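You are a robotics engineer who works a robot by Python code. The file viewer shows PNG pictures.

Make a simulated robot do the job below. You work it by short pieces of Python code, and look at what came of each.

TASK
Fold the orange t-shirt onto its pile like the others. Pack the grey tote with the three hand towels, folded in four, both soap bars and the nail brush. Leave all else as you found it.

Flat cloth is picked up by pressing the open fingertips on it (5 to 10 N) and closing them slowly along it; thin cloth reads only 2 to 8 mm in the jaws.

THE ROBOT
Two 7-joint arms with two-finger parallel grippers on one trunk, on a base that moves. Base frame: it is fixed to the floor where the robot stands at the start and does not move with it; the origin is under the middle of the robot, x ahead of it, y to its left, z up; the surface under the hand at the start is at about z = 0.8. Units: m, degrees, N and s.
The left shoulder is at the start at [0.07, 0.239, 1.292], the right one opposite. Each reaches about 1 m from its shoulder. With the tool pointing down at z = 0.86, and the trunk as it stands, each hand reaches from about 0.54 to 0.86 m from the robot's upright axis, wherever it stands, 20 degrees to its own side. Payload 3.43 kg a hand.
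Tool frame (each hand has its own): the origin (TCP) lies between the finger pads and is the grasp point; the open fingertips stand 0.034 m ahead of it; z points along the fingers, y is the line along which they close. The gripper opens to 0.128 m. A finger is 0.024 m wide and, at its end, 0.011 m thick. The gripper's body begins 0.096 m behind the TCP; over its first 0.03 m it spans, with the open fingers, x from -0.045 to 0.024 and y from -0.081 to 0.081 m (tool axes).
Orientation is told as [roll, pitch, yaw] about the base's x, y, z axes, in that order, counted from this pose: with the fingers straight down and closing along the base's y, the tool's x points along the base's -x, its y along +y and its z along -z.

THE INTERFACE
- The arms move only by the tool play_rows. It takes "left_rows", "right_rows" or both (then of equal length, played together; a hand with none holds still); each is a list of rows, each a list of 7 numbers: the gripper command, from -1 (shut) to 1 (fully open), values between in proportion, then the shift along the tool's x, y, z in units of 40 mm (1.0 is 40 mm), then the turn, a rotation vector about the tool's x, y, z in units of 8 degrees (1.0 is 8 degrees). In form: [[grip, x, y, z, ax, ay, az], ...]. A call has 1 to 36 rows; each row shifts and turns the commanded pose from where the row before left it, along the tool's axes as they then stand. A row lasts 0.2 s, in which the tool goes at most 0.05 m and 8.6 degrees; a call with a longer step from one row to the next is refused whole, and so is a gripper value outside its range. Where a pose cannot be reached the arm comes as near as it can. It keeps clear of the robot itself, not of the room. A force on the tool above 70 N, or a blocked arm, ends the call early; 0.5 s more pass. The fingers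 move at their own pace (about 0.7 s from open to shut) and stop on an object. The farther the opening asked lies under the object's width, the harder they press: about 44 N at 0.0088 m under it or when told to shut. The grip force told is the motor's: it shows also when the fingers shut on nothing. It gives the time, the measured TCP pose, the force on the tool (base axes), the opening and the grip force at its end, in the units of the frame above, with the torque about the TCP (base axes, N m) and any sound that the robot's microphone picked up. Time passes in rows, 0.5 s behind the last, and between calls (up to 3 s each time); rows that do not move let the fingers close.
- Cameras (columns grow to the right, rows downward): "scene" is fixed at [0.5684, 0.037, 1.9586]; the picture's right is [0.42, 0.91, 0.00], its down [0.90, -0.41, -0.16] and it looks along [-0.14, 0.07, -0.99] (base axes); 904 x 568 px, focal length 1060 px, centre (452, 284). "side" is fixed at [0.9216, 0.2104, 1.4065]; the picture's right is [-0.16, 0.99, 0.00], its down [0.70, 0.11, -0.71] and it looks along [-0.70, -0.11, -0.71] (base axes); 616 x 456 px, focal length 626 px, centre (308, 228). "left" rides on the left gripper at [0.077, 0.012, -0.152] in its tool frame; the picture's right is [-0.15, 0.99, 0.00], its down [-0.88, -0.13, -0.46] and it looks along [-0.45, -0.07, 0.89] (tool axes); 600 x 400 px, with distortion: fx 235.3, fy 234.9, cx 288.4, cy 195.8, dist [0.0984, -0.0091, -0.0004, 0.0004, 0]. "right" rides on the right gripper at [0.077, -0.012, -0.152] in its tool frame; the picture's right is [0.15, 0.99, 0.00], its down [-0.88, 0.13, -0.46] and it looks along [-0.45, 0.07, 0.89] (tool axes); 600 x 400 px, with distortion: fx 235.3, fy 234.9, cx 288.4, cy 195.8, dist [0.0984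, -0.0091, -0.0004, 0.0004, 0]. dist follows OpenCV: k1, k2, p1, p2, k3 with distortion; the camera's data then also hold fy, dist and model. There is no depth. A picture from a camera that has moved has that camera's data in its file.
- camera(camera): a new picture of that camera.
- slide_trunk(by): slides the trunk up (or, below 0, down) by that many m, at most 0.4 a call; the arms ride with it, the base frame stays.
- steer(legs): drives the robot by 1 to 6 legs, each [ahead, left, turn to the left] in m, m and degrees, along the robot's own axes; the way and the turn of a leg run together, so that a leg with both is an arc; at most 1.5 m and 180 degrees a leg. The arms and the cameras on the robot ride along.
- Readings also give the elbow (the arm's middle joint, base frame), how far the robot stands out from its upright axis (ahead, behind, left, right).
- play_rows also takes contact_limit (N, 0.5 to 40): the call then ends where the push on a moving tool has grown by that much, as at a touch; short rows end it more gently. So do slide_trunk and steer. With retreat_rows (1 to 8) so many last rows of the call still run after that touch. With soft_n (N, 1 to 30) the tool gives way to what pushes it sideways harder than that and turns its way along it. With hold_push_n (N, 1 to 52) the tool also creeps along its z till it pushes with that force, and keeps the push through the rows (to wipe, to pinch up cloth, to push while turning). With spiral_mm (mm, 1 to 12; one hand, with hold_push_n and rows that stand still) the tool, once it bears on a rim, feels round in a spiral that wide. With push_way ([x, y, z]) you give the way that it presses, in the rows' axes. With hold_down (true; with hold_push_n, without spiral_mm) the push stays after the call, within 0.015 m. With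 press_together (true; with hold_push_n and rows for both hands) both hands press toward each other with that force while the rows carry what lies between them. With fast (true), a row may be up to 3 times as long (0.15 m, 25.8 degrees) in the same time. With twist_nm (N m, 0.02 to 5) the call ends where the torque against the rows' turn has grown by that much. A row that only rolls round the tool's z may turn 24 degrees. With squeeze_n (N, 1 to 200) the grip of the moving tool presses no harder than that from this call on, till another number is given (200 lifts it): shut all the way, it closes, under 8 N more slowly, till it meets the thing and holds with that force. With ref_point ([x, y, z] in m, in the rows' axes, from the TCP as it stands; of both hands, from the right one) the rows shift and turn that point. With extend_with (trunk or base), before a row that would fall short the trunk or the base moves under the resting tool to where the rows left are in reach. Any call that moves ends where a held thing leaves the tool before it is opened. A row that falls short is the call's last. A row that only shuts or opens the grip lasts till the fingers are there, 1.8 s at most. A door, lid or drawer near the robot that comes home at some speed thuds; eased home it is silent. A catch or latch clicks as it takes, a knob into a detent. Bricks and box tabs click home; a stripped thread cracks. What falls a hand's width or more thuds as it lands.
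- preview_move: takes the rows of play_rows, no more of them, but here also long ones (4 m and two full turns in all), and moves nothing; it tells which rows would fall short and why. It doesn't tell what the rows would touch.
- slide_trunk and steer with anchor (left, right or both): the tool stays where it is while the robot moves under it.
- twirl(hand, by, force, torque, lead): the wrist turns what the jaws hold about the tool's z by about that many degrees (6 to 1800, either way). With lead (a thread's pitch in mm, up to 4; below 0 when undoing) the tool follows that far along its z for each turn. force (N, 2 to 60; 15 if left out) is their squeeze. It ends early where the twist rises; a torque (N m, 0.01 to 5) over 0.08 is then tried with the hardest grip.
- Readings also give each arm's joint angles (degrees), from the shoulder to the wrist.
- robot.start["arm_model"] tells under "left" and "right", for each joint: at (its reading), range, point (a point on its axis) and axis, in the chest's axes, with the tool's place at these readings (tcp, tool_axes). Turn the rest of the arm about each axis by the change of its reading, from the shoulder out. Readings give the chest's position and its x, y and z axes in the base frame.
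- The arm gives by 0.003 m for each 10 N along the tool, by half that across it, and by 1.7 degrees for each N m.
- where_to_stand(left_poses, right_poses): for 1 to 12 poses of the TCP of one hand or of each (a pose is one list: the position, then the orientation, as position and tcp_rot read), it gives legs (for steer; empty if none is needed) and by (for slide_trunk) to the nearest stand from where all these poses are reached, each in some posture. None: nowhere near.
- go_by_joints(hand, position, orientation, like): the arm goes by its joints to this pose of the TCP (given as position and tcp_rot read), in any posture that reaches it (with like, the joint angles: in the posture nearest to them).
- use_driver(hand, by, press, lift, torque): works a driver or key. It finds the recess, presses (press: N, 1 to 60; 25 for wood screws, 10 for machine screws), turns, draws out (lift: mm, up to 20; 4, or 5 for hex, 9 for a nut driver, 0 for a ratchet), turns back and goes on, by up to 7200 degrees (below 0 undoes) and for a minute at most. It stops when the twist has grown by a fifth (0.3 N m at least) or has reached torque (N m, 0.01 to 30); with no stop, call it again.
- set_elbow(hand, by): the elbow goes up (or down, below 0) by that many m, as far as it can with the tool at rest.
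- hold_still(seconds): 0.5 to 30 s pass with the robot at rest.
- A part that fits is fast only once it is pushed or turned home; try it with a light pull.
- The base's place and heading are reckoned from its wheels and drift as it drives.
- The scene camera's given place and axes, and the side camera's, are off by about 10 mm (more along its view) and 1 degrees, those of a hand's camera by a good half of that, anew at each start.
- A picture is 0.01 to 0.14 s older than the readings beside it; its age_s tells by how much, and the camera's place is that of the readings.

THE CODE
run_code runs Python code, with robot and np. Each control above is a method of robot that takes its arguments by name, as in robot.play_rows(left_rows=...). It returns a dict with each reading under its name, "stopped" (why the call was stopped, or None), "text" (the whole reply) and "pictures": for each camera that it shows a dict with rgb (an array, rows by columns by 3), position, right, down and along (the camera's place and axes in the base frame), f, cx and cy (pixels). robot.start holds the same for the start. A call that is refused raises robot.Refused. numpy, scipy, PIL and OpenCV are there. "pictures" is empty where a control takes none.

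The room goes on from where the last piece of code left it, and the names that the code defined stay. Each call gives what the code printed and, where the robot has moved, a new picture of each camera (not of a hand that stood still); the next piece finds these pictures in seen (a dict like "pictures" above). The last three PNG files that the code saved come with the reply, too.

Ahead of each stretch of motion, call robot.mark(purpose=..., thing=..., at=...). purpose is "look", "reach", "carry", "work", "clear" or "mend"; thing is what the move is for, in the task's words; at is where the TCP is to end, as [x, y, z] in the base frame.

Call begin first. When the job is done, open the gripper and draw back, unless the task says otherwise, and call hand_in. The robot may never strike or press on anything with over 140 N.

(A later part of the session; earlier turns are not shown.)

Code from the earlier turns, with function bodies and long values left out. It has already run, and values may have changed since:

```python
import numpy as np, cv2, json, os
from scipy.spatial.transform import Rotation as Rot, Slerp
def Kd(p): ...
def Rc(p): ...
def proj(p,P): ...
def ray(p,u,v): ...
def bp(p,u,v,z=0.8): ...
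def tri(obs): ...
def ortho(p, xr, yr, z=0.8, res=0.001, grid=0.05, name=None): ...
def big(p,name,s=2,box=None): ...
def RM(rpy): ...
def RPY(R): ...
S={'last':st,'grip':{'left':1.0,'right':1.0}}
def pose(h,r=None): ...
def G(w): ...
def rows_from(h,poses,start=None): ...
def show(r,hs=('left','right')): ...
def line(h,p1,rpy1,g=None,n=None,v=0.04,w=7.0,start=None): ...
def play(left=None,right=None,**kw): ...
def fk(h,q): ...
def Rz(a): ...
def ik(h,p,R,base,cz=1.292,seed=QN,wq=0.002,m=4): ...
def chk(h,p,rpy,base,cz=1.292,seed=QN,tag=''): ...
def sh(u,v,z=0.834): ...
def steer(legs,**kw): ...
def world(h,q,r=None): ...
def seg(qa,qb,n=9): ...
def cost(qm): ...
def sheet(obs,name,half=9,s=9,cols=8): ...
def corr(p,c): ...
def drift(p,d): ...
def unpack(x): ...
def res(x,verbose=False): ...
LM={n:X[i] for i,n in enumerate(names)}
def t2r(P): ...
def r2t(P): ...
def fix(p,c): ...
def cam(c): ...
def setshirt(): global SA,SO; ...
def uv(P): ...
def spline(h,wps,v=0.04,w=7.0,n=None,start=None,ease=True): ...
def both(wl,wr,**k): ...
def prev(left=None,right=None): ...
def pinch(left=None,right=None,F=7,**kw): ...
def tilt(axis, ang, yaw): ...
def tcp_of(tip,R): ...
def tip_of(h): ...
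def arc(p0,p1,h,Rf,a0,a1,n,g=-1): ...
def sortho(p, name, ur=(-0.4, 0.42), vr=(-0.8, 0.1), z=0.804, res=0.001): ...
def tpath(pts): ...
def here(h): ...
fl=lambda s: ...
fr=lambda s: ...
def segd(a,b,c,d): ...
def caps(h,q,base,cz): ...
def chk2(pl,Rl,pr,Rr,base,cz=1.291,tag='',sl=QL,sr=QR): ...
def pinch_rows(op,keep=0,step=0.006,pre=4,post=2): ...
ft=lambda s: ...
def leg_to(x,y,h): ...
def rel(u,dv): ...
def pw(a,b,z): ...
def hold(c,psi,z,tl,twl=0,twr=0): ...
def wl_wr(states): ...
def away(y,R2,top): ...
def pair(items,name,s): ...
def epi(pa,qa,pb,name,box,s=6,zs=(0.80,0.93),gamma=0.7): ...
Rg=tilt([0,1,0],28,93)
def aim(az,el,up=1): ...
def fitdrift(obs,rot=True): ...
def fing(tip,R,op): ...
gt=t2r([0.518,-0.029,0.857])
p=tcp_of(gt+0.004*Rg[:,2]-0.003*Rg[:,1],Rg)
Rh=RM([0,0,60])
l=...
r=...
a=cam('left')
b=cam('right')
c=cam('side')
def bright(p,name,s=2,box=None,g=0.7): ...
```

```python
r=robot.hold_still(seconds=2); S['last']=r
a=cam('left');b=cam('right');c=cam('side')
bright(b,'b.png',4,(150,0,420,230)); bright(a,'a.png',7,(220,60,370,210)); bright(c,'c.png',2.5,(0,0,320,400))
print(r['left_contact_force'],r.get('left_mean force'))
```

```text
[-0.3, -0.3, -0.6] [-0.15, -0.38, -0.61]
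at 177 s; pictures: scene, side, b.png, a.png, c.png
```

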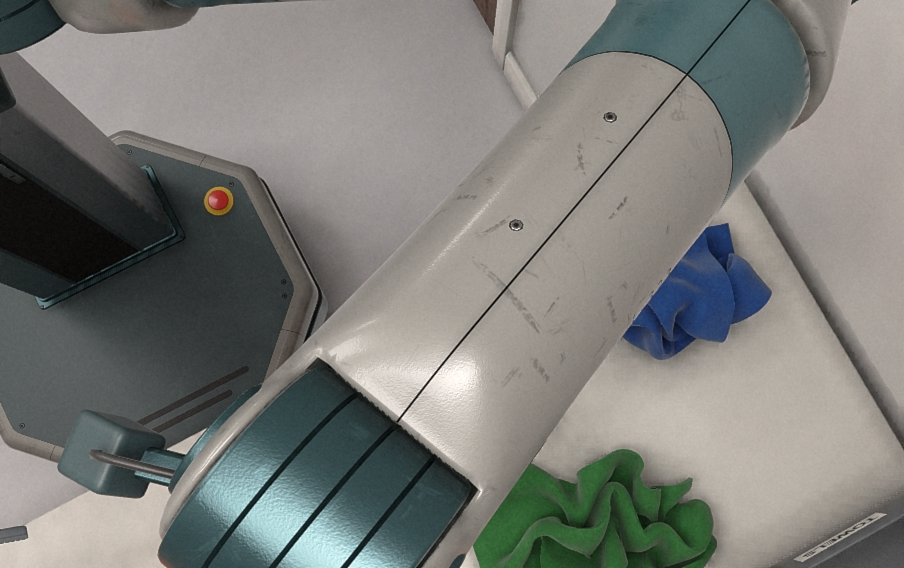

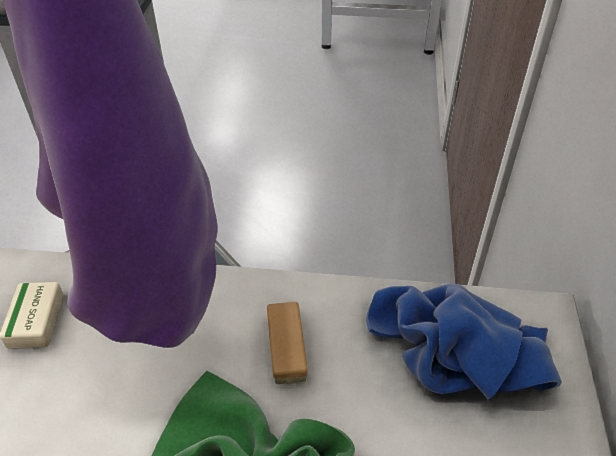

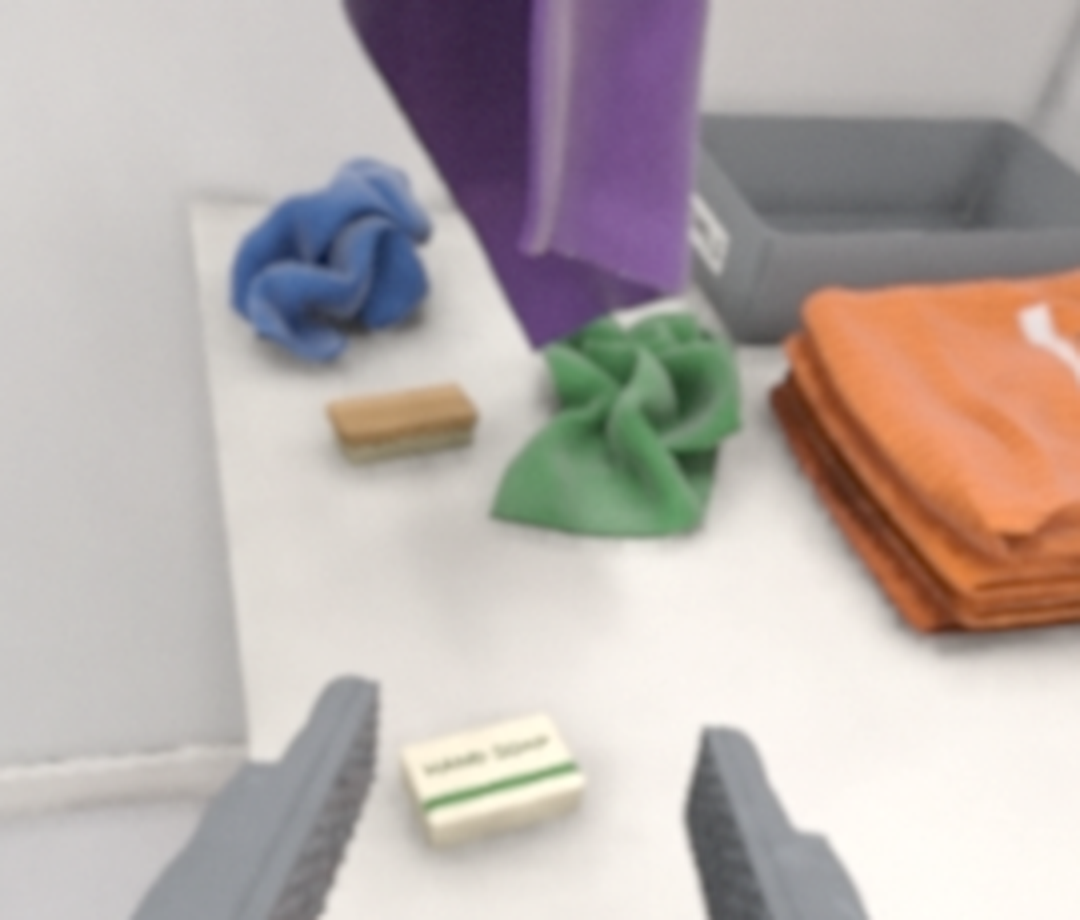

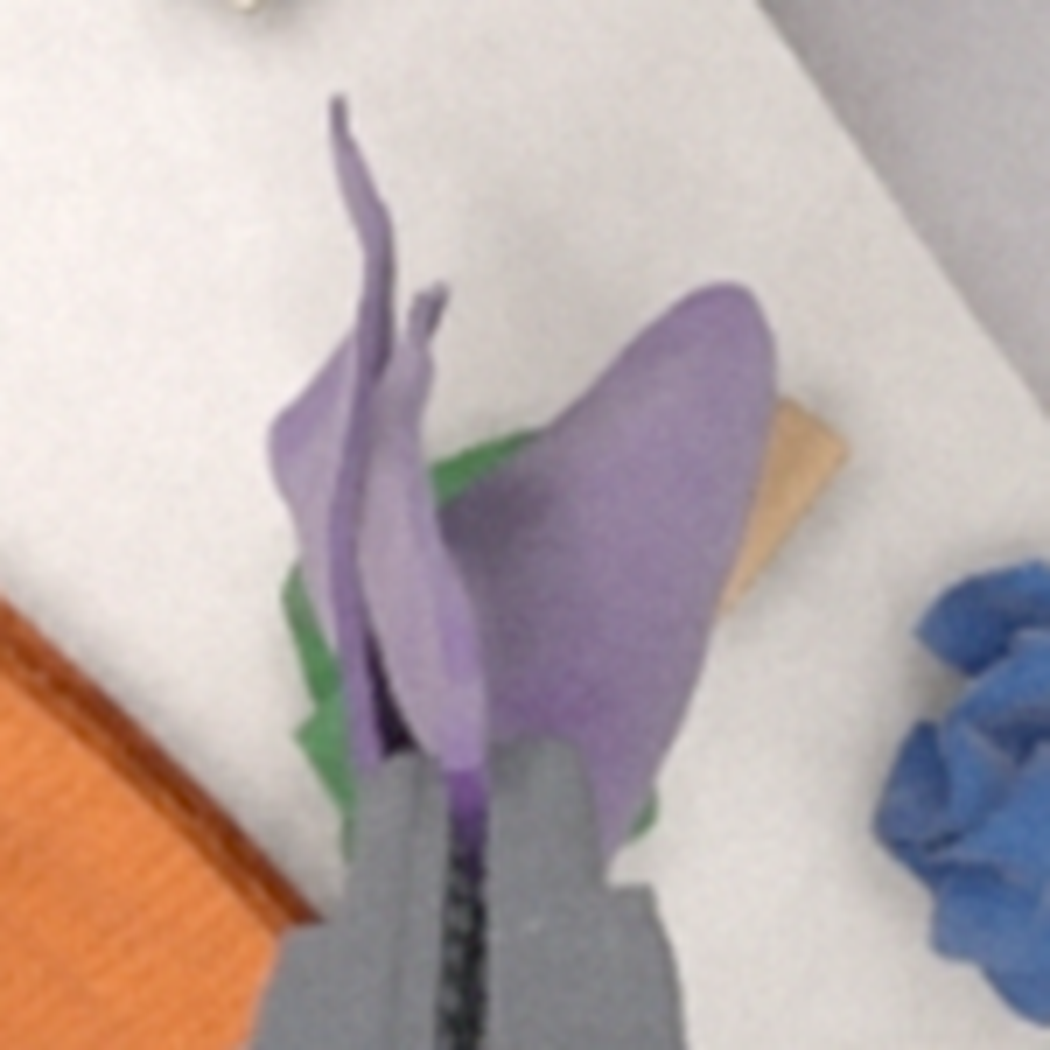

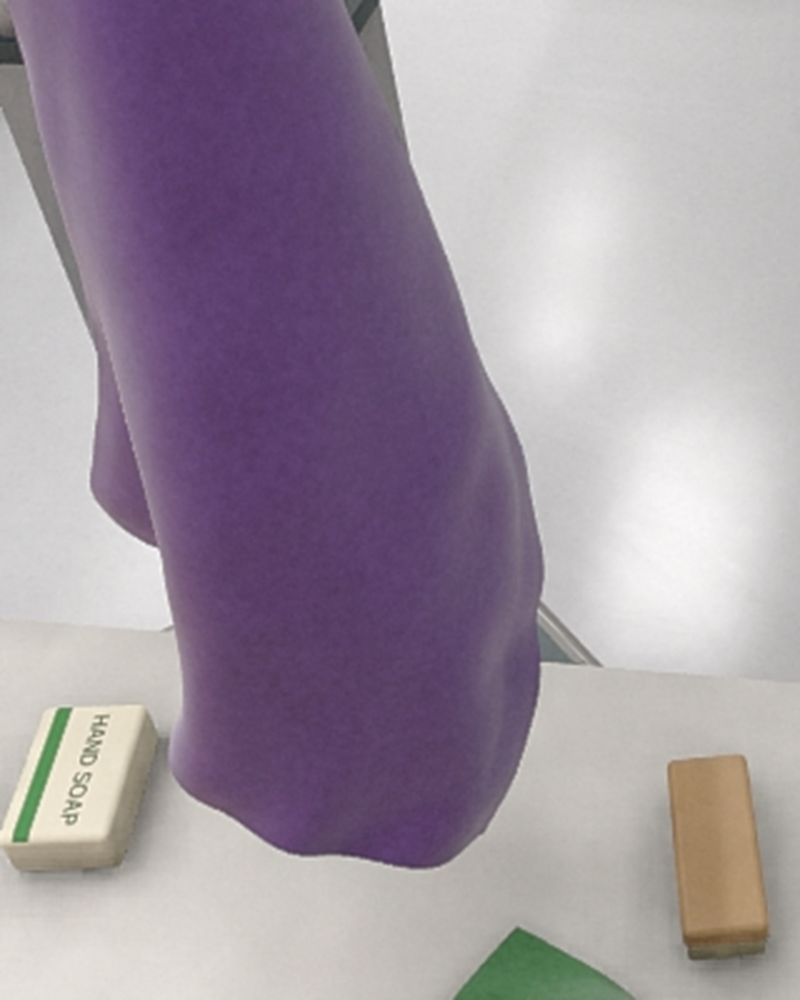

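```python
Atip=tip_of('left'); print('A',Atip,'camL',a['position'],'camR',b['position'])
for n,o in dict(D1=[(a,268,73.5),(b,284,63)],D2=[(a,282,101),(b,284,63)],D3=[(c,37,196),(b,284,63)],D4=[(c,37,196),(a,268,73.5)],C=[(b,283.5,87),(c,168,346)],C2=[(b,283.5,87),(c,193,333)],F=[(b,321,73),(c,68,308)],F2=[(a,258,123),(b,321,73)]).items():
    X,e=tri(o); print(n,X,np.round(e,4),'dist',np.linalg.norm(X-Atip).round(3))
for q in ((268,73.5),(282,101),(324,101)):
    print(q,[bp(a,*q,z).round(3) for z in (1.15,1.10,1.05,1.0,0.95)])
```

```text
A [ 0.5539 -0.0071  1.3695] camL [ 0.5046 -0.0676  1.5536] camR [ 0.4567 -0.458   1.1802]
D1 [ 0.5429 -0.0937  1.0192] [0.003 0.003] dist 0.361
D2 [ 0.5558 -0.0374  0.9943] [0.0039 0.0039] dist 0.376
D3 [ 0.542  -0.0961  1.0226] [0.0038 0.0038] dist 0.358
D4 [ 0.5399 -0.0932  1.0255] [0.0005 0.0005] dist 0.355
C [0.5924 0.0349 0.9079] [0.0113 0.0113] dist 0.465
C2 [0.5854 0.0505 0.9064] [0.0003 0.0003] dist 0.468
F [ 0.6282 -0.0383  0.9811] [0.0019 0.0019] dist 0.397
F2 [ 0.6293 -0.0351  0.9786] [0.002 0.002] dist 0.399
(268, 73.5) [array([ 0.531, -0.087,  1.15 ]), array([ 0.535, -0.089,  1.1  ]), array([ 0.538, -0.092,  1.05 ]), array([ 0.541, -0.094,  1.   ]), array([ 0.545, -0.096,  0.95 ])]
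(282, 101) [array([ 0.539, -0.045,  1.15 ]), array([ 0.543, -0.042,  1.1  ]), array([ 0.547, -0.04 ,  1.05 ]), array([ 0.551, -0.037,  1.   ]), array([ 0.556, -0.034,  0.95 ])]
(324, 101) [array([ 0.487, -0.004,  1.15 ]), array([0.485, 0.004, 1.1  ]), array([0.483, 0.012, 1.05 ]), array([0.481, 0.02 , 1.   ]), array([0.479, 0.028, 0.95 ])]
at 177 s; pictures: none, as the robot has not moved
```

```python
def on_edge(pa,q,pb,q1,q2):
    n=np.cross(ray(pb,*q1),ray(pb,*q2)); o=np.array(pa['position']); d=ray(pa,*q)
    return o+d*((np.array(pb['position'])-o)@n)/(d@n)
for q in ((37,196),(46,209),(62,218)): print(on_edge(c,q,b,(284,63),(321,73)))
for q in ((270,108),(264,116),(258,123)): print(on_edge(a,q,b,(284,63),(321,73)))
D=np.array([0.541,-0.093,1.023])
Rd=aim(62,8); pre=D+np.array([0,0,0.008])-0.035*Rd[:,2]
rr=spline('right',[(tcp_of(pre-0.07*Rd[:,2],Rd),Rd,0.06),(tcp_of(pre,Rd),Rd,0.055)],v=0.03)
if prev(right=rr):
    robot.mark(purpose='reach',thing='purple hand towel',at=D.tolist())
    r=play(right=rr); show(r)
    a=cam('left');b=cam('right');c=cam('side')
    bright(b,'b.png',4,(170,20,420,260)); bright(a,'a.png',6,(190,20,370,190))
```

```text
[ 0.5368 -0.0964  1.0221]
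[ 0.546  -0.0852  1.0158]
[ 0.5489 -0.0702  1.0093]
[ 0.582  -0.0422  0.9916]
[ 0.6048 -0.0377  0.9851]
[ 0.6272 -0.0346  0.9794]
every row is in reach
t 180.1 stopped: None base [0.115, -0.3315, 2.9] chest z 1.3925 out [0.52, 0.3, 0.65, 0.33]
  left [0.5537, -0.006, 1.4033] [-0.1, 0.0, 59.9] F [0.2, -0.3, -0.6] open 0.0027 gf 43.3 elb [0.3851, 0.264, 1.525] q [119.5, 56.3, -85.1, 117.9, 119.0, -107.3, 123.8]
  right [0.5097, -0.1535, 1.0407] [0.4, 82.1, -117.5] F [-0.6, 3.8, 4.0] open 0.0552 gf 0.1 elb [0.163, -0.579, 0.965] q [-8.0, 4.6, -40.3, 123.4, -148.7, 37.4, -30.3]
at 180 s; pictures: scene, right, side, b.png, a.png
```

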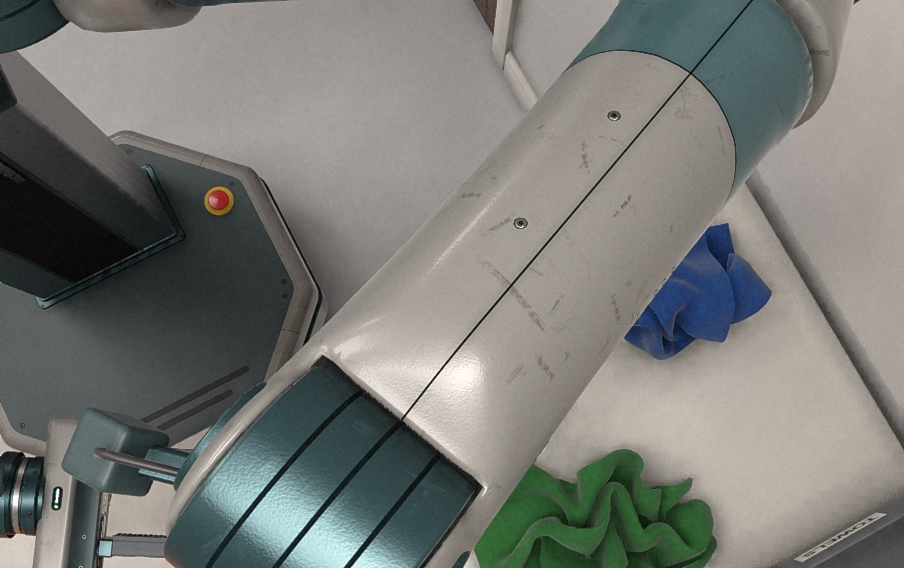

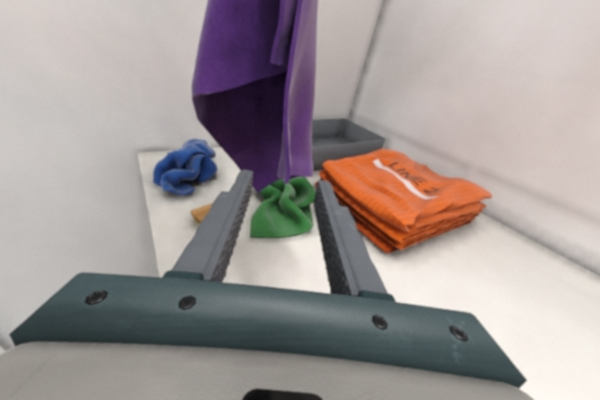

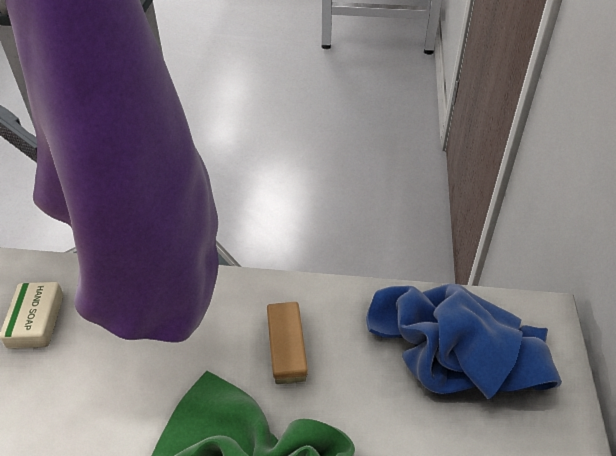

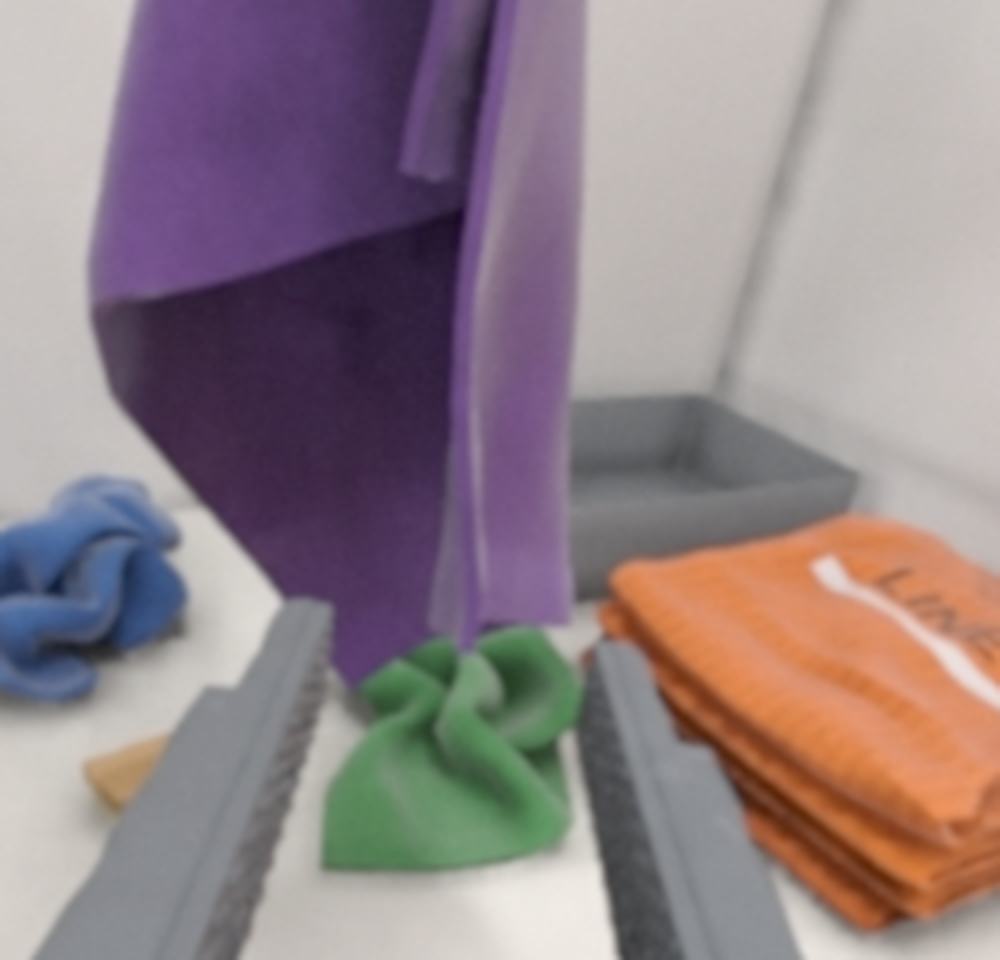

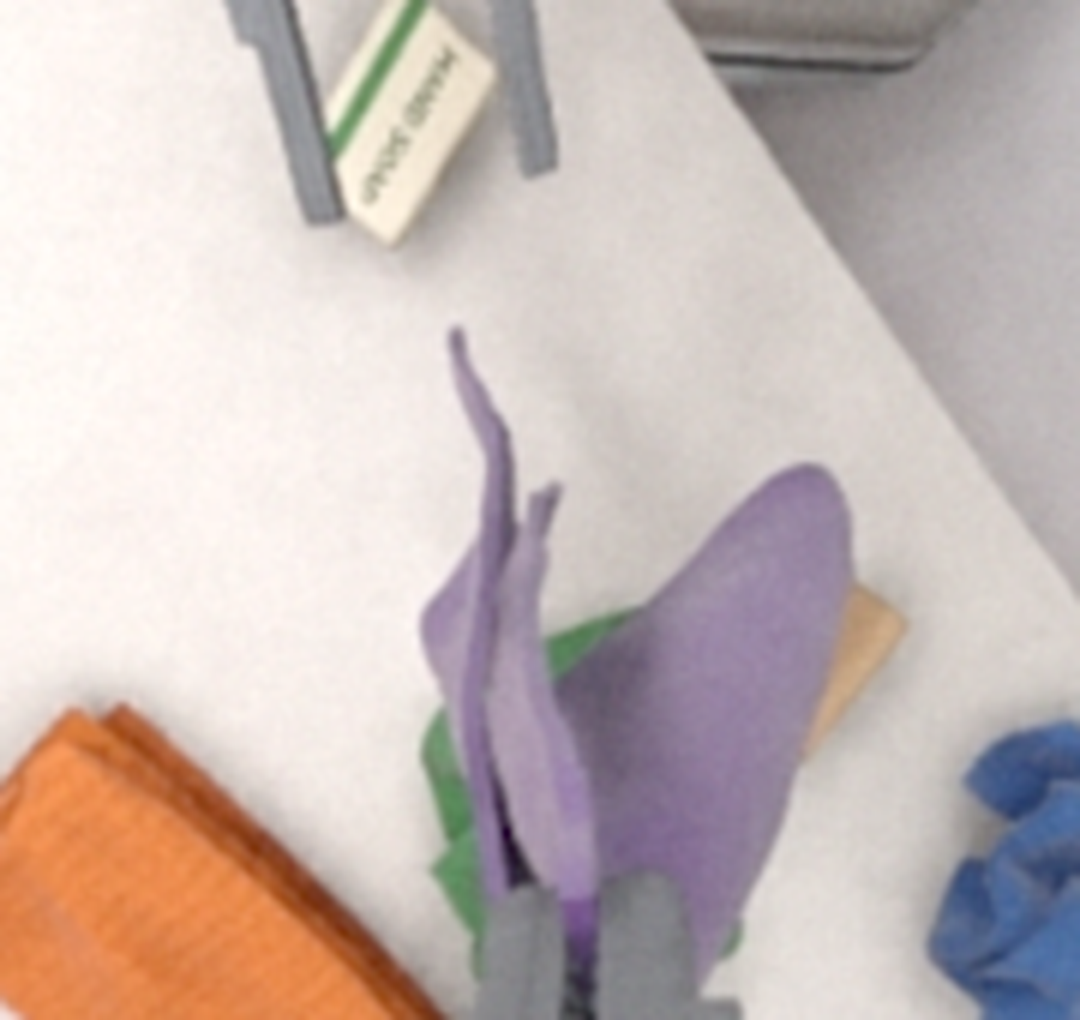

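```python
D,e=tri([(a,266,74.5),(b,286.5,183)]); print(D,e)
tp=D+np.array([0,0,0.008])+0.032*Rd[:,2]
rr=line('right',tcp_of(tp,Rd),RPY(Rd),g=G(0.05),n=4); rr+=[(rr[-1][0],Rd,-1)]*3
r=play(right=rr); show(r)
a=cam('left');b=cam('right')
bright(b,'b.png',4,(170,20,420,260)); bright(a,'a.png',6,(190,20,370,190))
```

```text
[ 0.5455 -0.0942  1.0189] [0.0015083563838759247, 0.001508356383875739]
t 182.3 stopped: None base [0.115, -0.3315, 2.9] chest z 1.3925 out [0.52, 0.3, 0.65, 0.31]
  left [0.5538, -0.0061, 1.4033] [-0.1, 0.0, 59.9] F [-0.4, -0.3, -0.2] open 0.0027 gf 43.0 elb [0.385, 0.264, 1.526] q [119.5, 56.3, -85.1, 117.9, 119.1, -107.3, 123.9]
  right [0.5445, -0.0962, 1.0269] [-0.2, 81.9, -118.1] F [-0.6, 4.0, 4.7] open 0.0028 gf 44.2 elb [0.1961, -0.527, 0.965] q [-3.1, -2.1, -41.6, 113.1, -149.7, 35.4, -31.8]
at 182 s; pictures: scene, right, side, b.png, a.png
```

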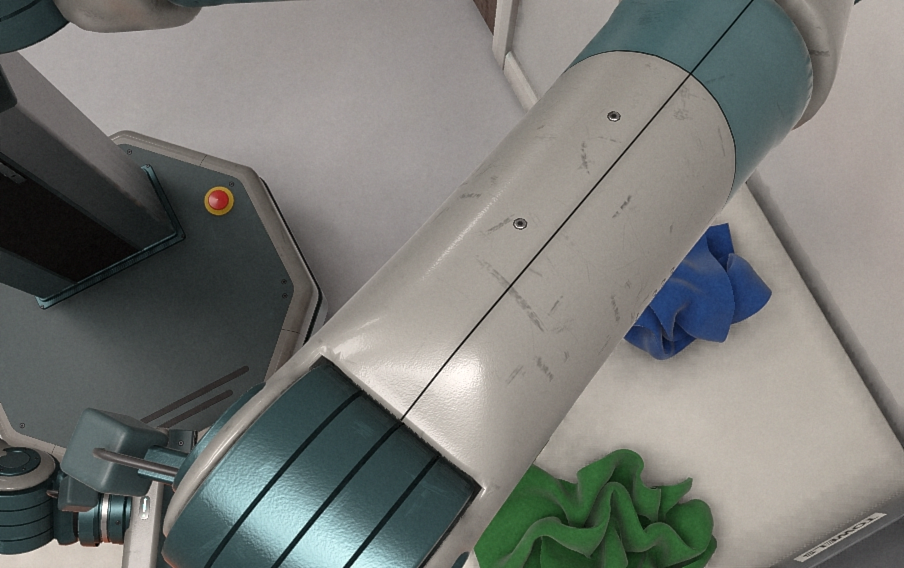

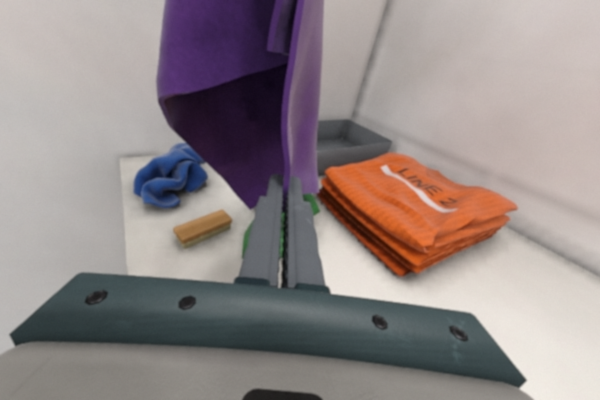

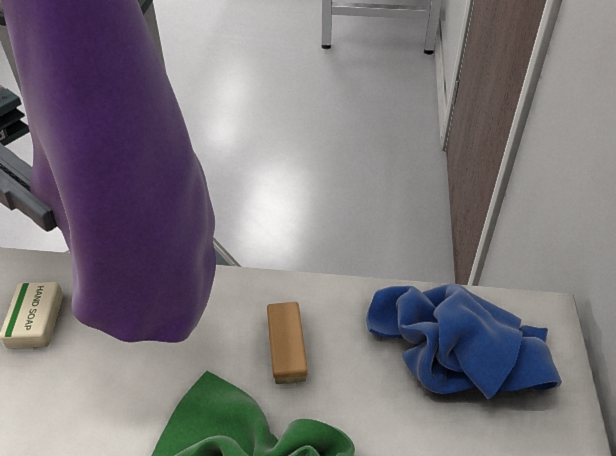

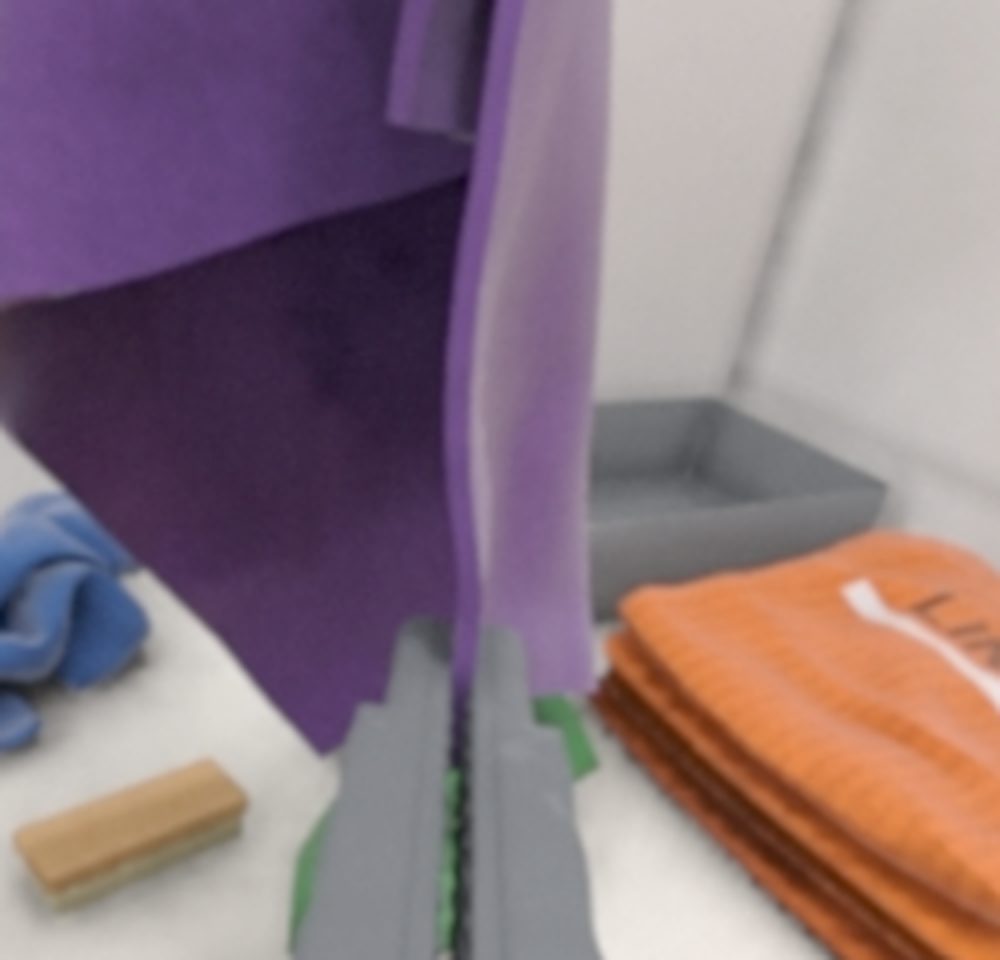

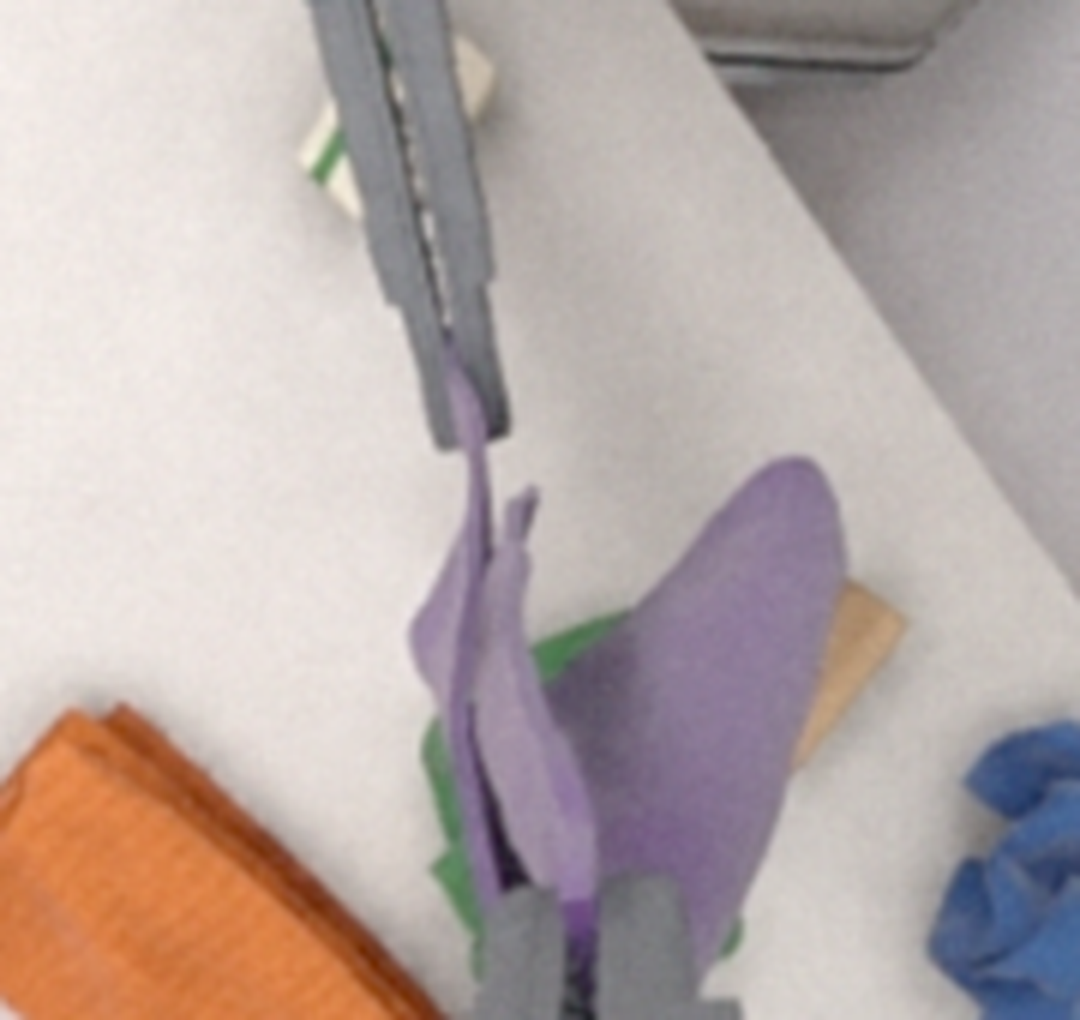

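```python
TA=2.9; U=Rz(TA)@np.array([1.,0,0]); Vv=Rz(TA)@np.array([0,1.,0]); Z=np.array([0,0,1.])
def slerp(Ra,Rb,s): return Rot.from_rotvec(Rot.from_matrix(Rb@Ra.T).as_rotvec()*s).as_matrix()@Ra
def spread(mid1,L1,yaw1,bump=0.05,n=26,yaw0=None,Rr1=None):
    tl,tr=tip_of('left'),tip_of('right'); Rl0,Rr0=pose('left')[1],pose('right')[1]
    m0=(tl+tr)/2; L0=np.linalg.norm(tl-tr); e0=(tl-tr)/L0; ax=np.cross(e0,Vv); ang=np.arccos(e0@Vv); ax/=np.linalg.norm(ax)
    y0=RPY(Rl0)[2] if yaw0 is None else yaw0; Rr1=RM([0,0,TA-90]) if Rr1 is None else Rr1; l=[];rr=[]
    for t in np.linspace(0,1,n+1)[1:]:
        s=t-0.5*np.sin(2*np.pi*t)/(2*np.pi)
        e=Rot.from_rotvec(ax*ang*s).as_matrix()@e0; L=L0+(L1-L0)*s-0.02*np.sin(np.pi*s)
        m=m0+(np.array(mid1)-m0)*s+Z*bump*np.sin(np.pi*s)
        Rl=Rz((yaw1-y0)*t)@slerp(Rl0,RM([0,0,y0]),t); Rr=slerp(Rr0,Rr1,s)
        l.append((tcp_of(m+e*L/2,Rl),Rl,-1)); rr.append((tcp_of(m-e*L/2,Rr),Rr,-1))
    return l,rr
l,rr=spread([0.635,-0.37,1.16],0.358,TA-90)
if prev(l,rr):
    robot.mark(purpose='work',thing='purple hand towel',at=l[-1][0].tolist())
    r=play(l,rr); show(r)
    a=cam('left');b=cam('right')
    bright(b,'b.png',2); bright(a,'a.png',2)
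```

```text
every row is in reach
t 189.6 stopped: None base [0.115, -0.3315, 2.9] chest z 1.3977 out [0.58, 0.3, 0.51, 0.62]
  left [0.6266, -0.1936, 1.1951] [0.2, -0.5, -87.0] F [0.3, -0.5, 0.3] open 0.0027 gf 43.0 elb [0.54, 0.137, 1.423] q [93.6, 32.8, -88.8, 117.4, 93.8, -90.9, -5.1]
  right [0.6432, -0.5499, 1.1942] [0.1, 0.0, -87.1] F [-0.5, -0.1, -0.1] open 0.0028 gf 43.7 elb [0.511, -0.855, 1.359] q [80.7, 49.5, -71.8, 120.9, -89.9, 102.5, -19.7]
at 190 s; pictures: scene, right, left, side, b.png, a.png
```

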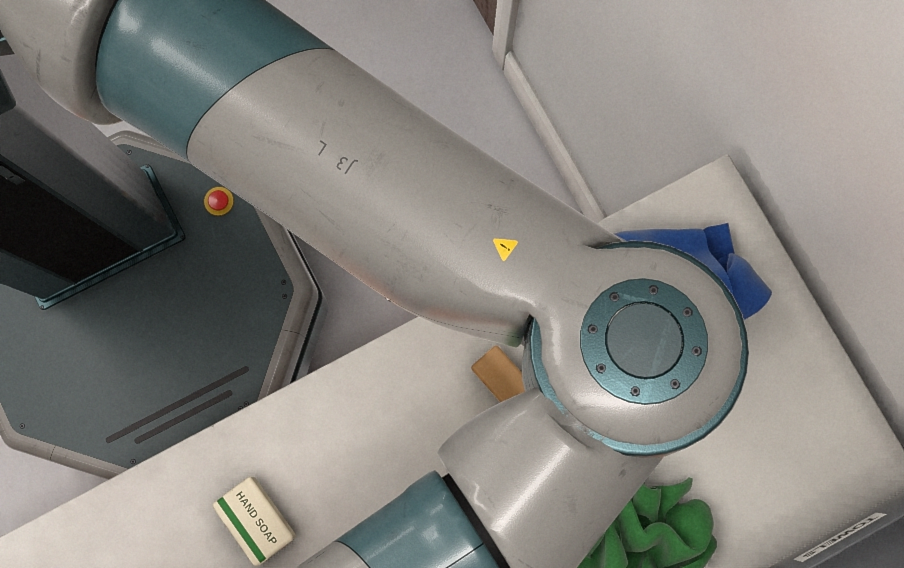

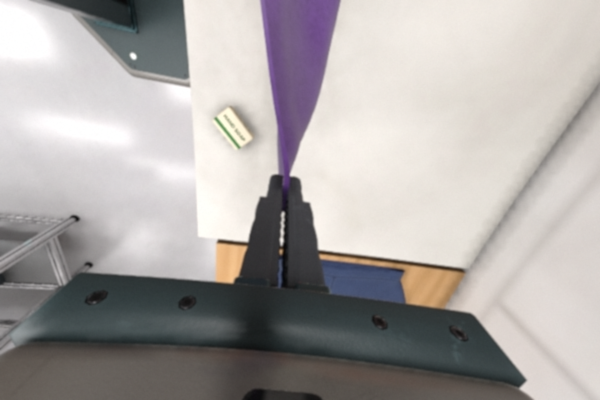

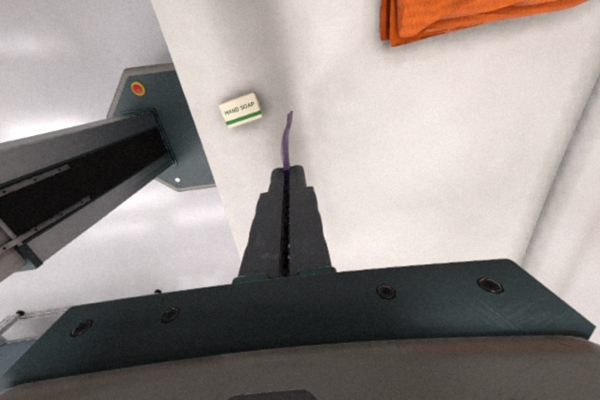

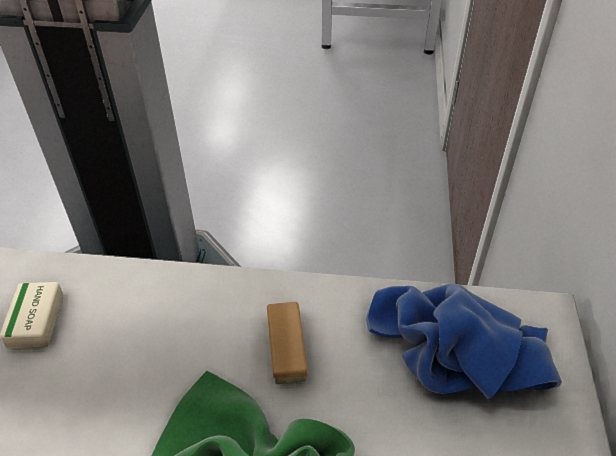

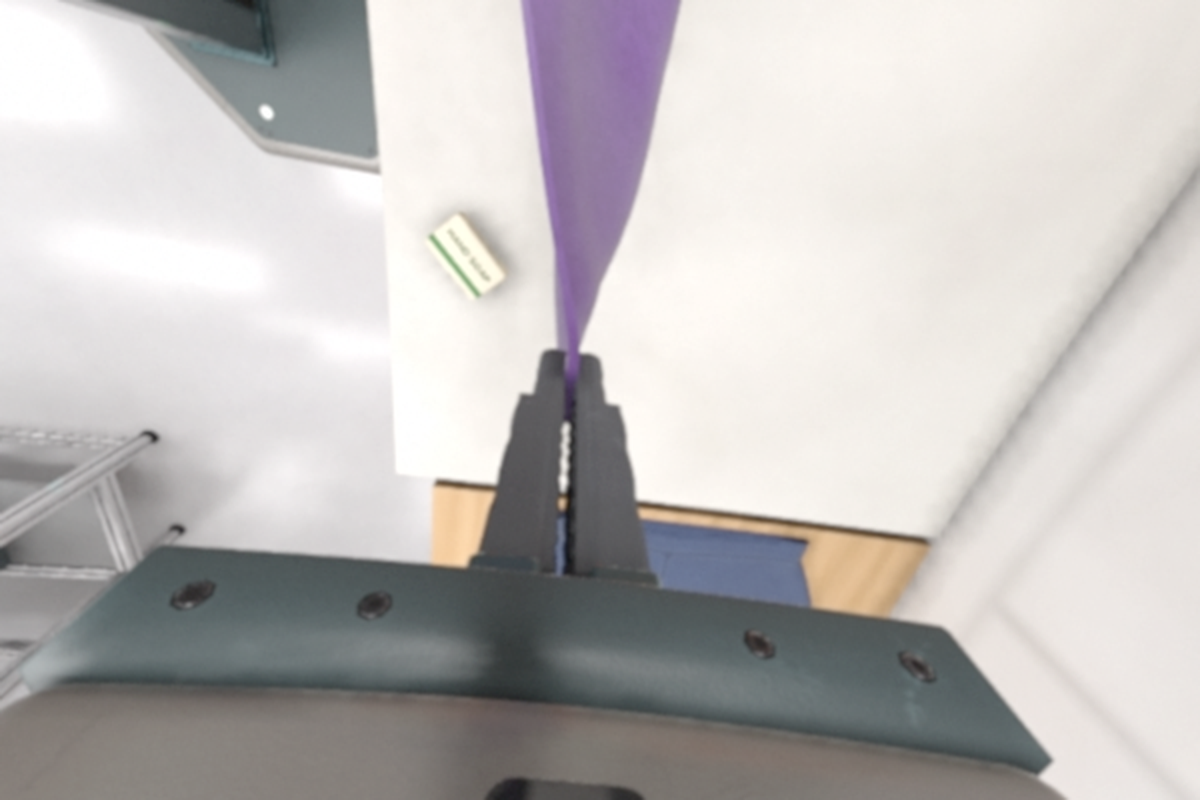

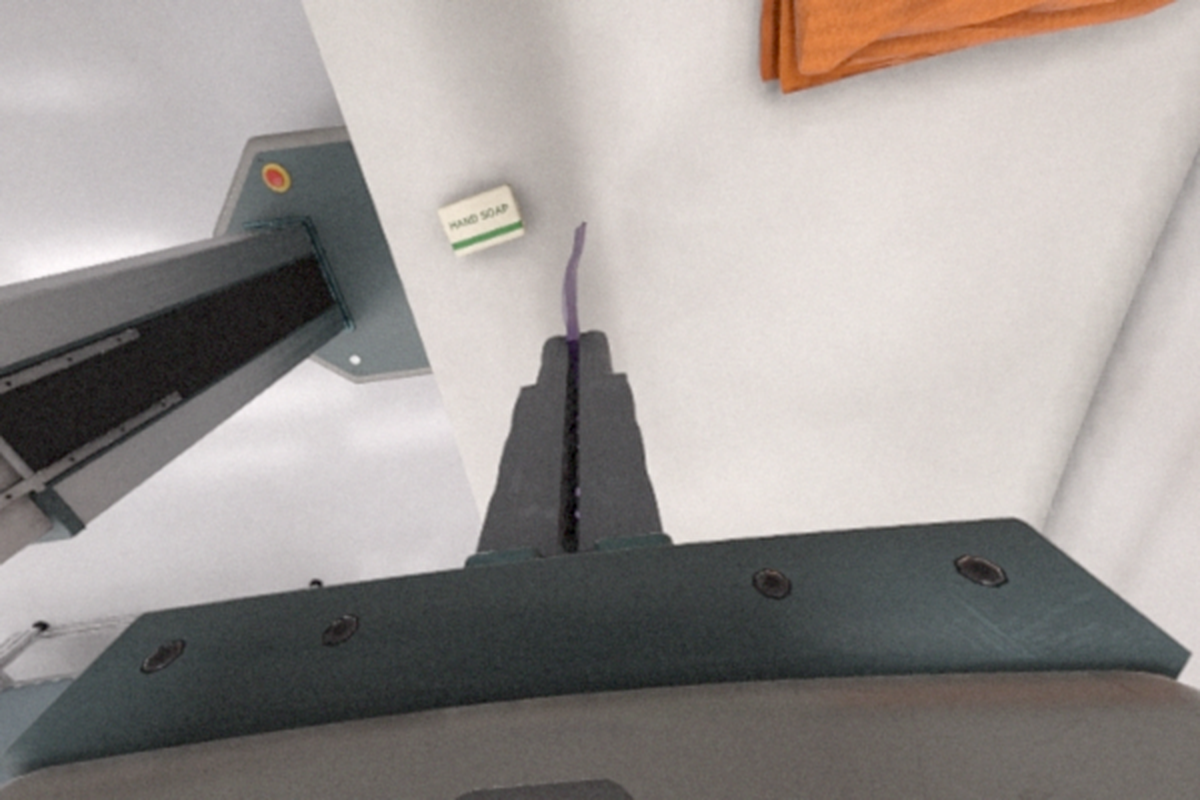

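```python
print([bp(a,292,111,z).round(3) for z in (0.87,0.885,0.90)])
def two(states,v=0.022,w=5):
    """states: (middle of the held edge, distance of the tips, lean: + = fingers toward +x, opening)"""
    wl=[];wr=[]
    for m,L,tl,op in states:
        R=tilt(Vv,-tl,TA-90); m=np.array(m,float)
        wl.append((tcp_of(m+Vv*L/2,R),R,op)); wr.append((tcp_of(m-Vv*L/2,R),R,op))
    return both(wl,wr,v=v,w=w)
TO=np.array([0.635,-0.37,0])
def tw(a_,z,b_=0): return TO+U*a_+Vv*b_+Z*z
l,rr=two([(tw(0.01,1.085),0.366,0,None),(tw(0.05,1.064),0.368,-4,None),(tw(0.105,1.052),0.368,-8,None),(tw(0.17,0.99),0.368,-8,None),(tw(0.225,0.925),0.368,0,None)])
if prev(l,rr):
    r=play(l,rr); show(r)
    a=cam('left');b=cam('right')
    def tortho(p,name,ar=(-0.05,0.35),br=(-0.28,0.28),z=0.804,res=0.0006):
        q=dict(p); D_=Rz(-TA); q['position']=D_@(np.array(p['position'])-TO)
        for k in('right','down','along'): q[k]=D_@np.array(p[k])
        q['rgb']=np.clip(255*(p['rgb']/255.)**0.75,0,255).astype(np.uint8)
        return ortho(q,ar,br,z=z,res=res,name=name)
    tortho(a,'a.png');tortho(b,'b.png');
```

```text
[array([ 0.634, -0.182,  0.87 ]), array([ 0.634, -0.18 ,  0.885]), array([ 0.634, -0.178,  0.9  ])]
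every row is in reach
t 195.9 stopped: None base [0.115, -0.3315, 2.9] chest z 1.3914 out [0.81, 0.3, 0.4, 0.49]
  left [0.8498, -0.1747, 0.9589] [-0.1, 0.1, -87.1] F [0.1, -0.1, 0.1] open 0.0027 gf 42.6 elb [0.578, 0.014, 1.287] q [76.0, 15.0, -95.0, 57.4, 82.9, -75.5, -46.0]
  right [0.8695, -0.5422, 0.9595] [-0.1, 0.2, -87.2] F [-1.3, 0.3, 0.1] open 0.0028 gf 44.2 elb [0.577, -0.713, 1.257] q [69.3, 27.2, -79.5, 60.9, -106.5, 81.5, -56.7]
at 196 s; pictures: scene, right, left, side, a.png, b.png
```

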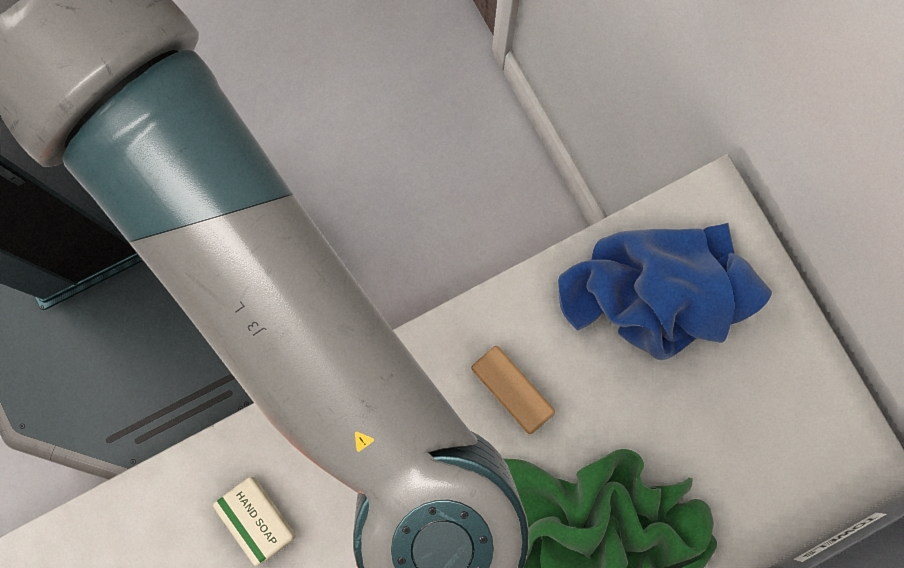

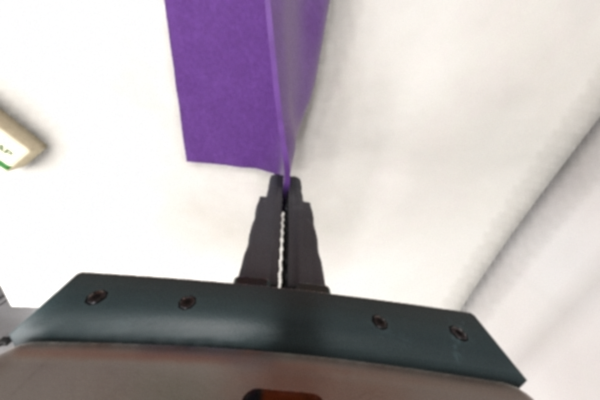

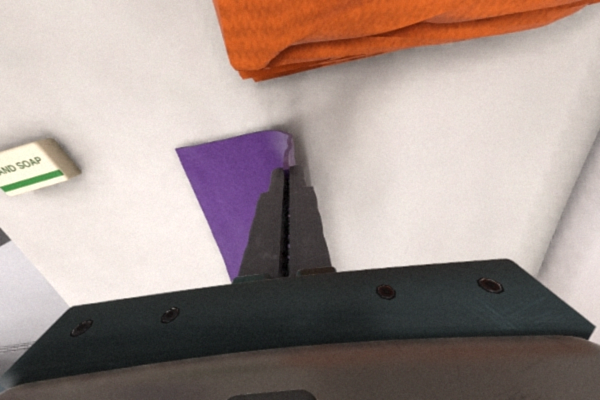

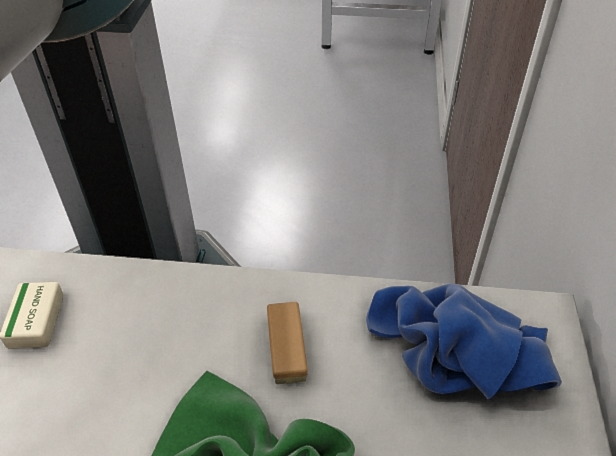

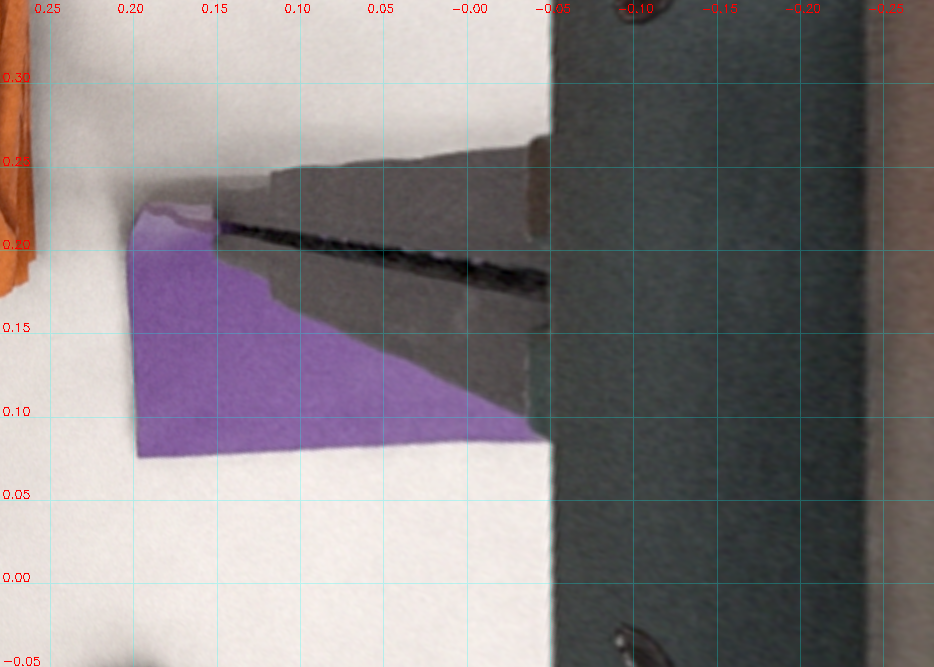

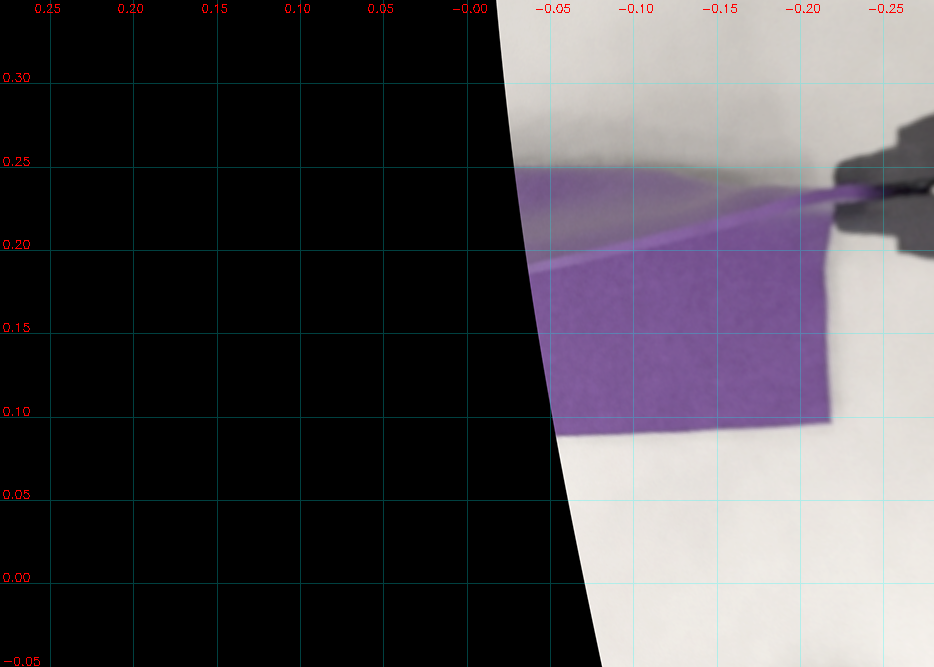

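```python
def two2(states,v=0.018,w=5):
    wl=[];wr=[]
    for tl_,tr_,tl,op in states:
        R=tilt(Vv,-tl,TA-90); wl.append((tcp_of(tl_,R),R,op)); wr.append((tcp_of(tr_,R),R,op))
    return both(wl,wr,v=v,w=w)
l,rr=two2([(tw(0.195,0.918,0.183),tw(0.208,0.918,-0.196),8,None),(tw(0.135,0.875,0.182),tw(0.158,0.875,-0.203),26,None),(tw(0.100,0.823,0.182),tw(0.125,0.823,-0.204),38,None)])
if prev(l,rr):
    r=play(l,rr); show(r)
    a=cam('left');b=cam('right')
    tortho(a,'a.png',z=0.81);tortho(b,'b.png',z=0.81);
```

```text
right hand would fall short: row 12 (row 12: joint 5 at its end (1 is at the shoulder); short by 0.008 m and 1.0 degrees; another posture of the arm reaches the last pose; with extend_with the robot looks for a place from which the rows are in reach)
at 196 s; pictures: scene, side
```

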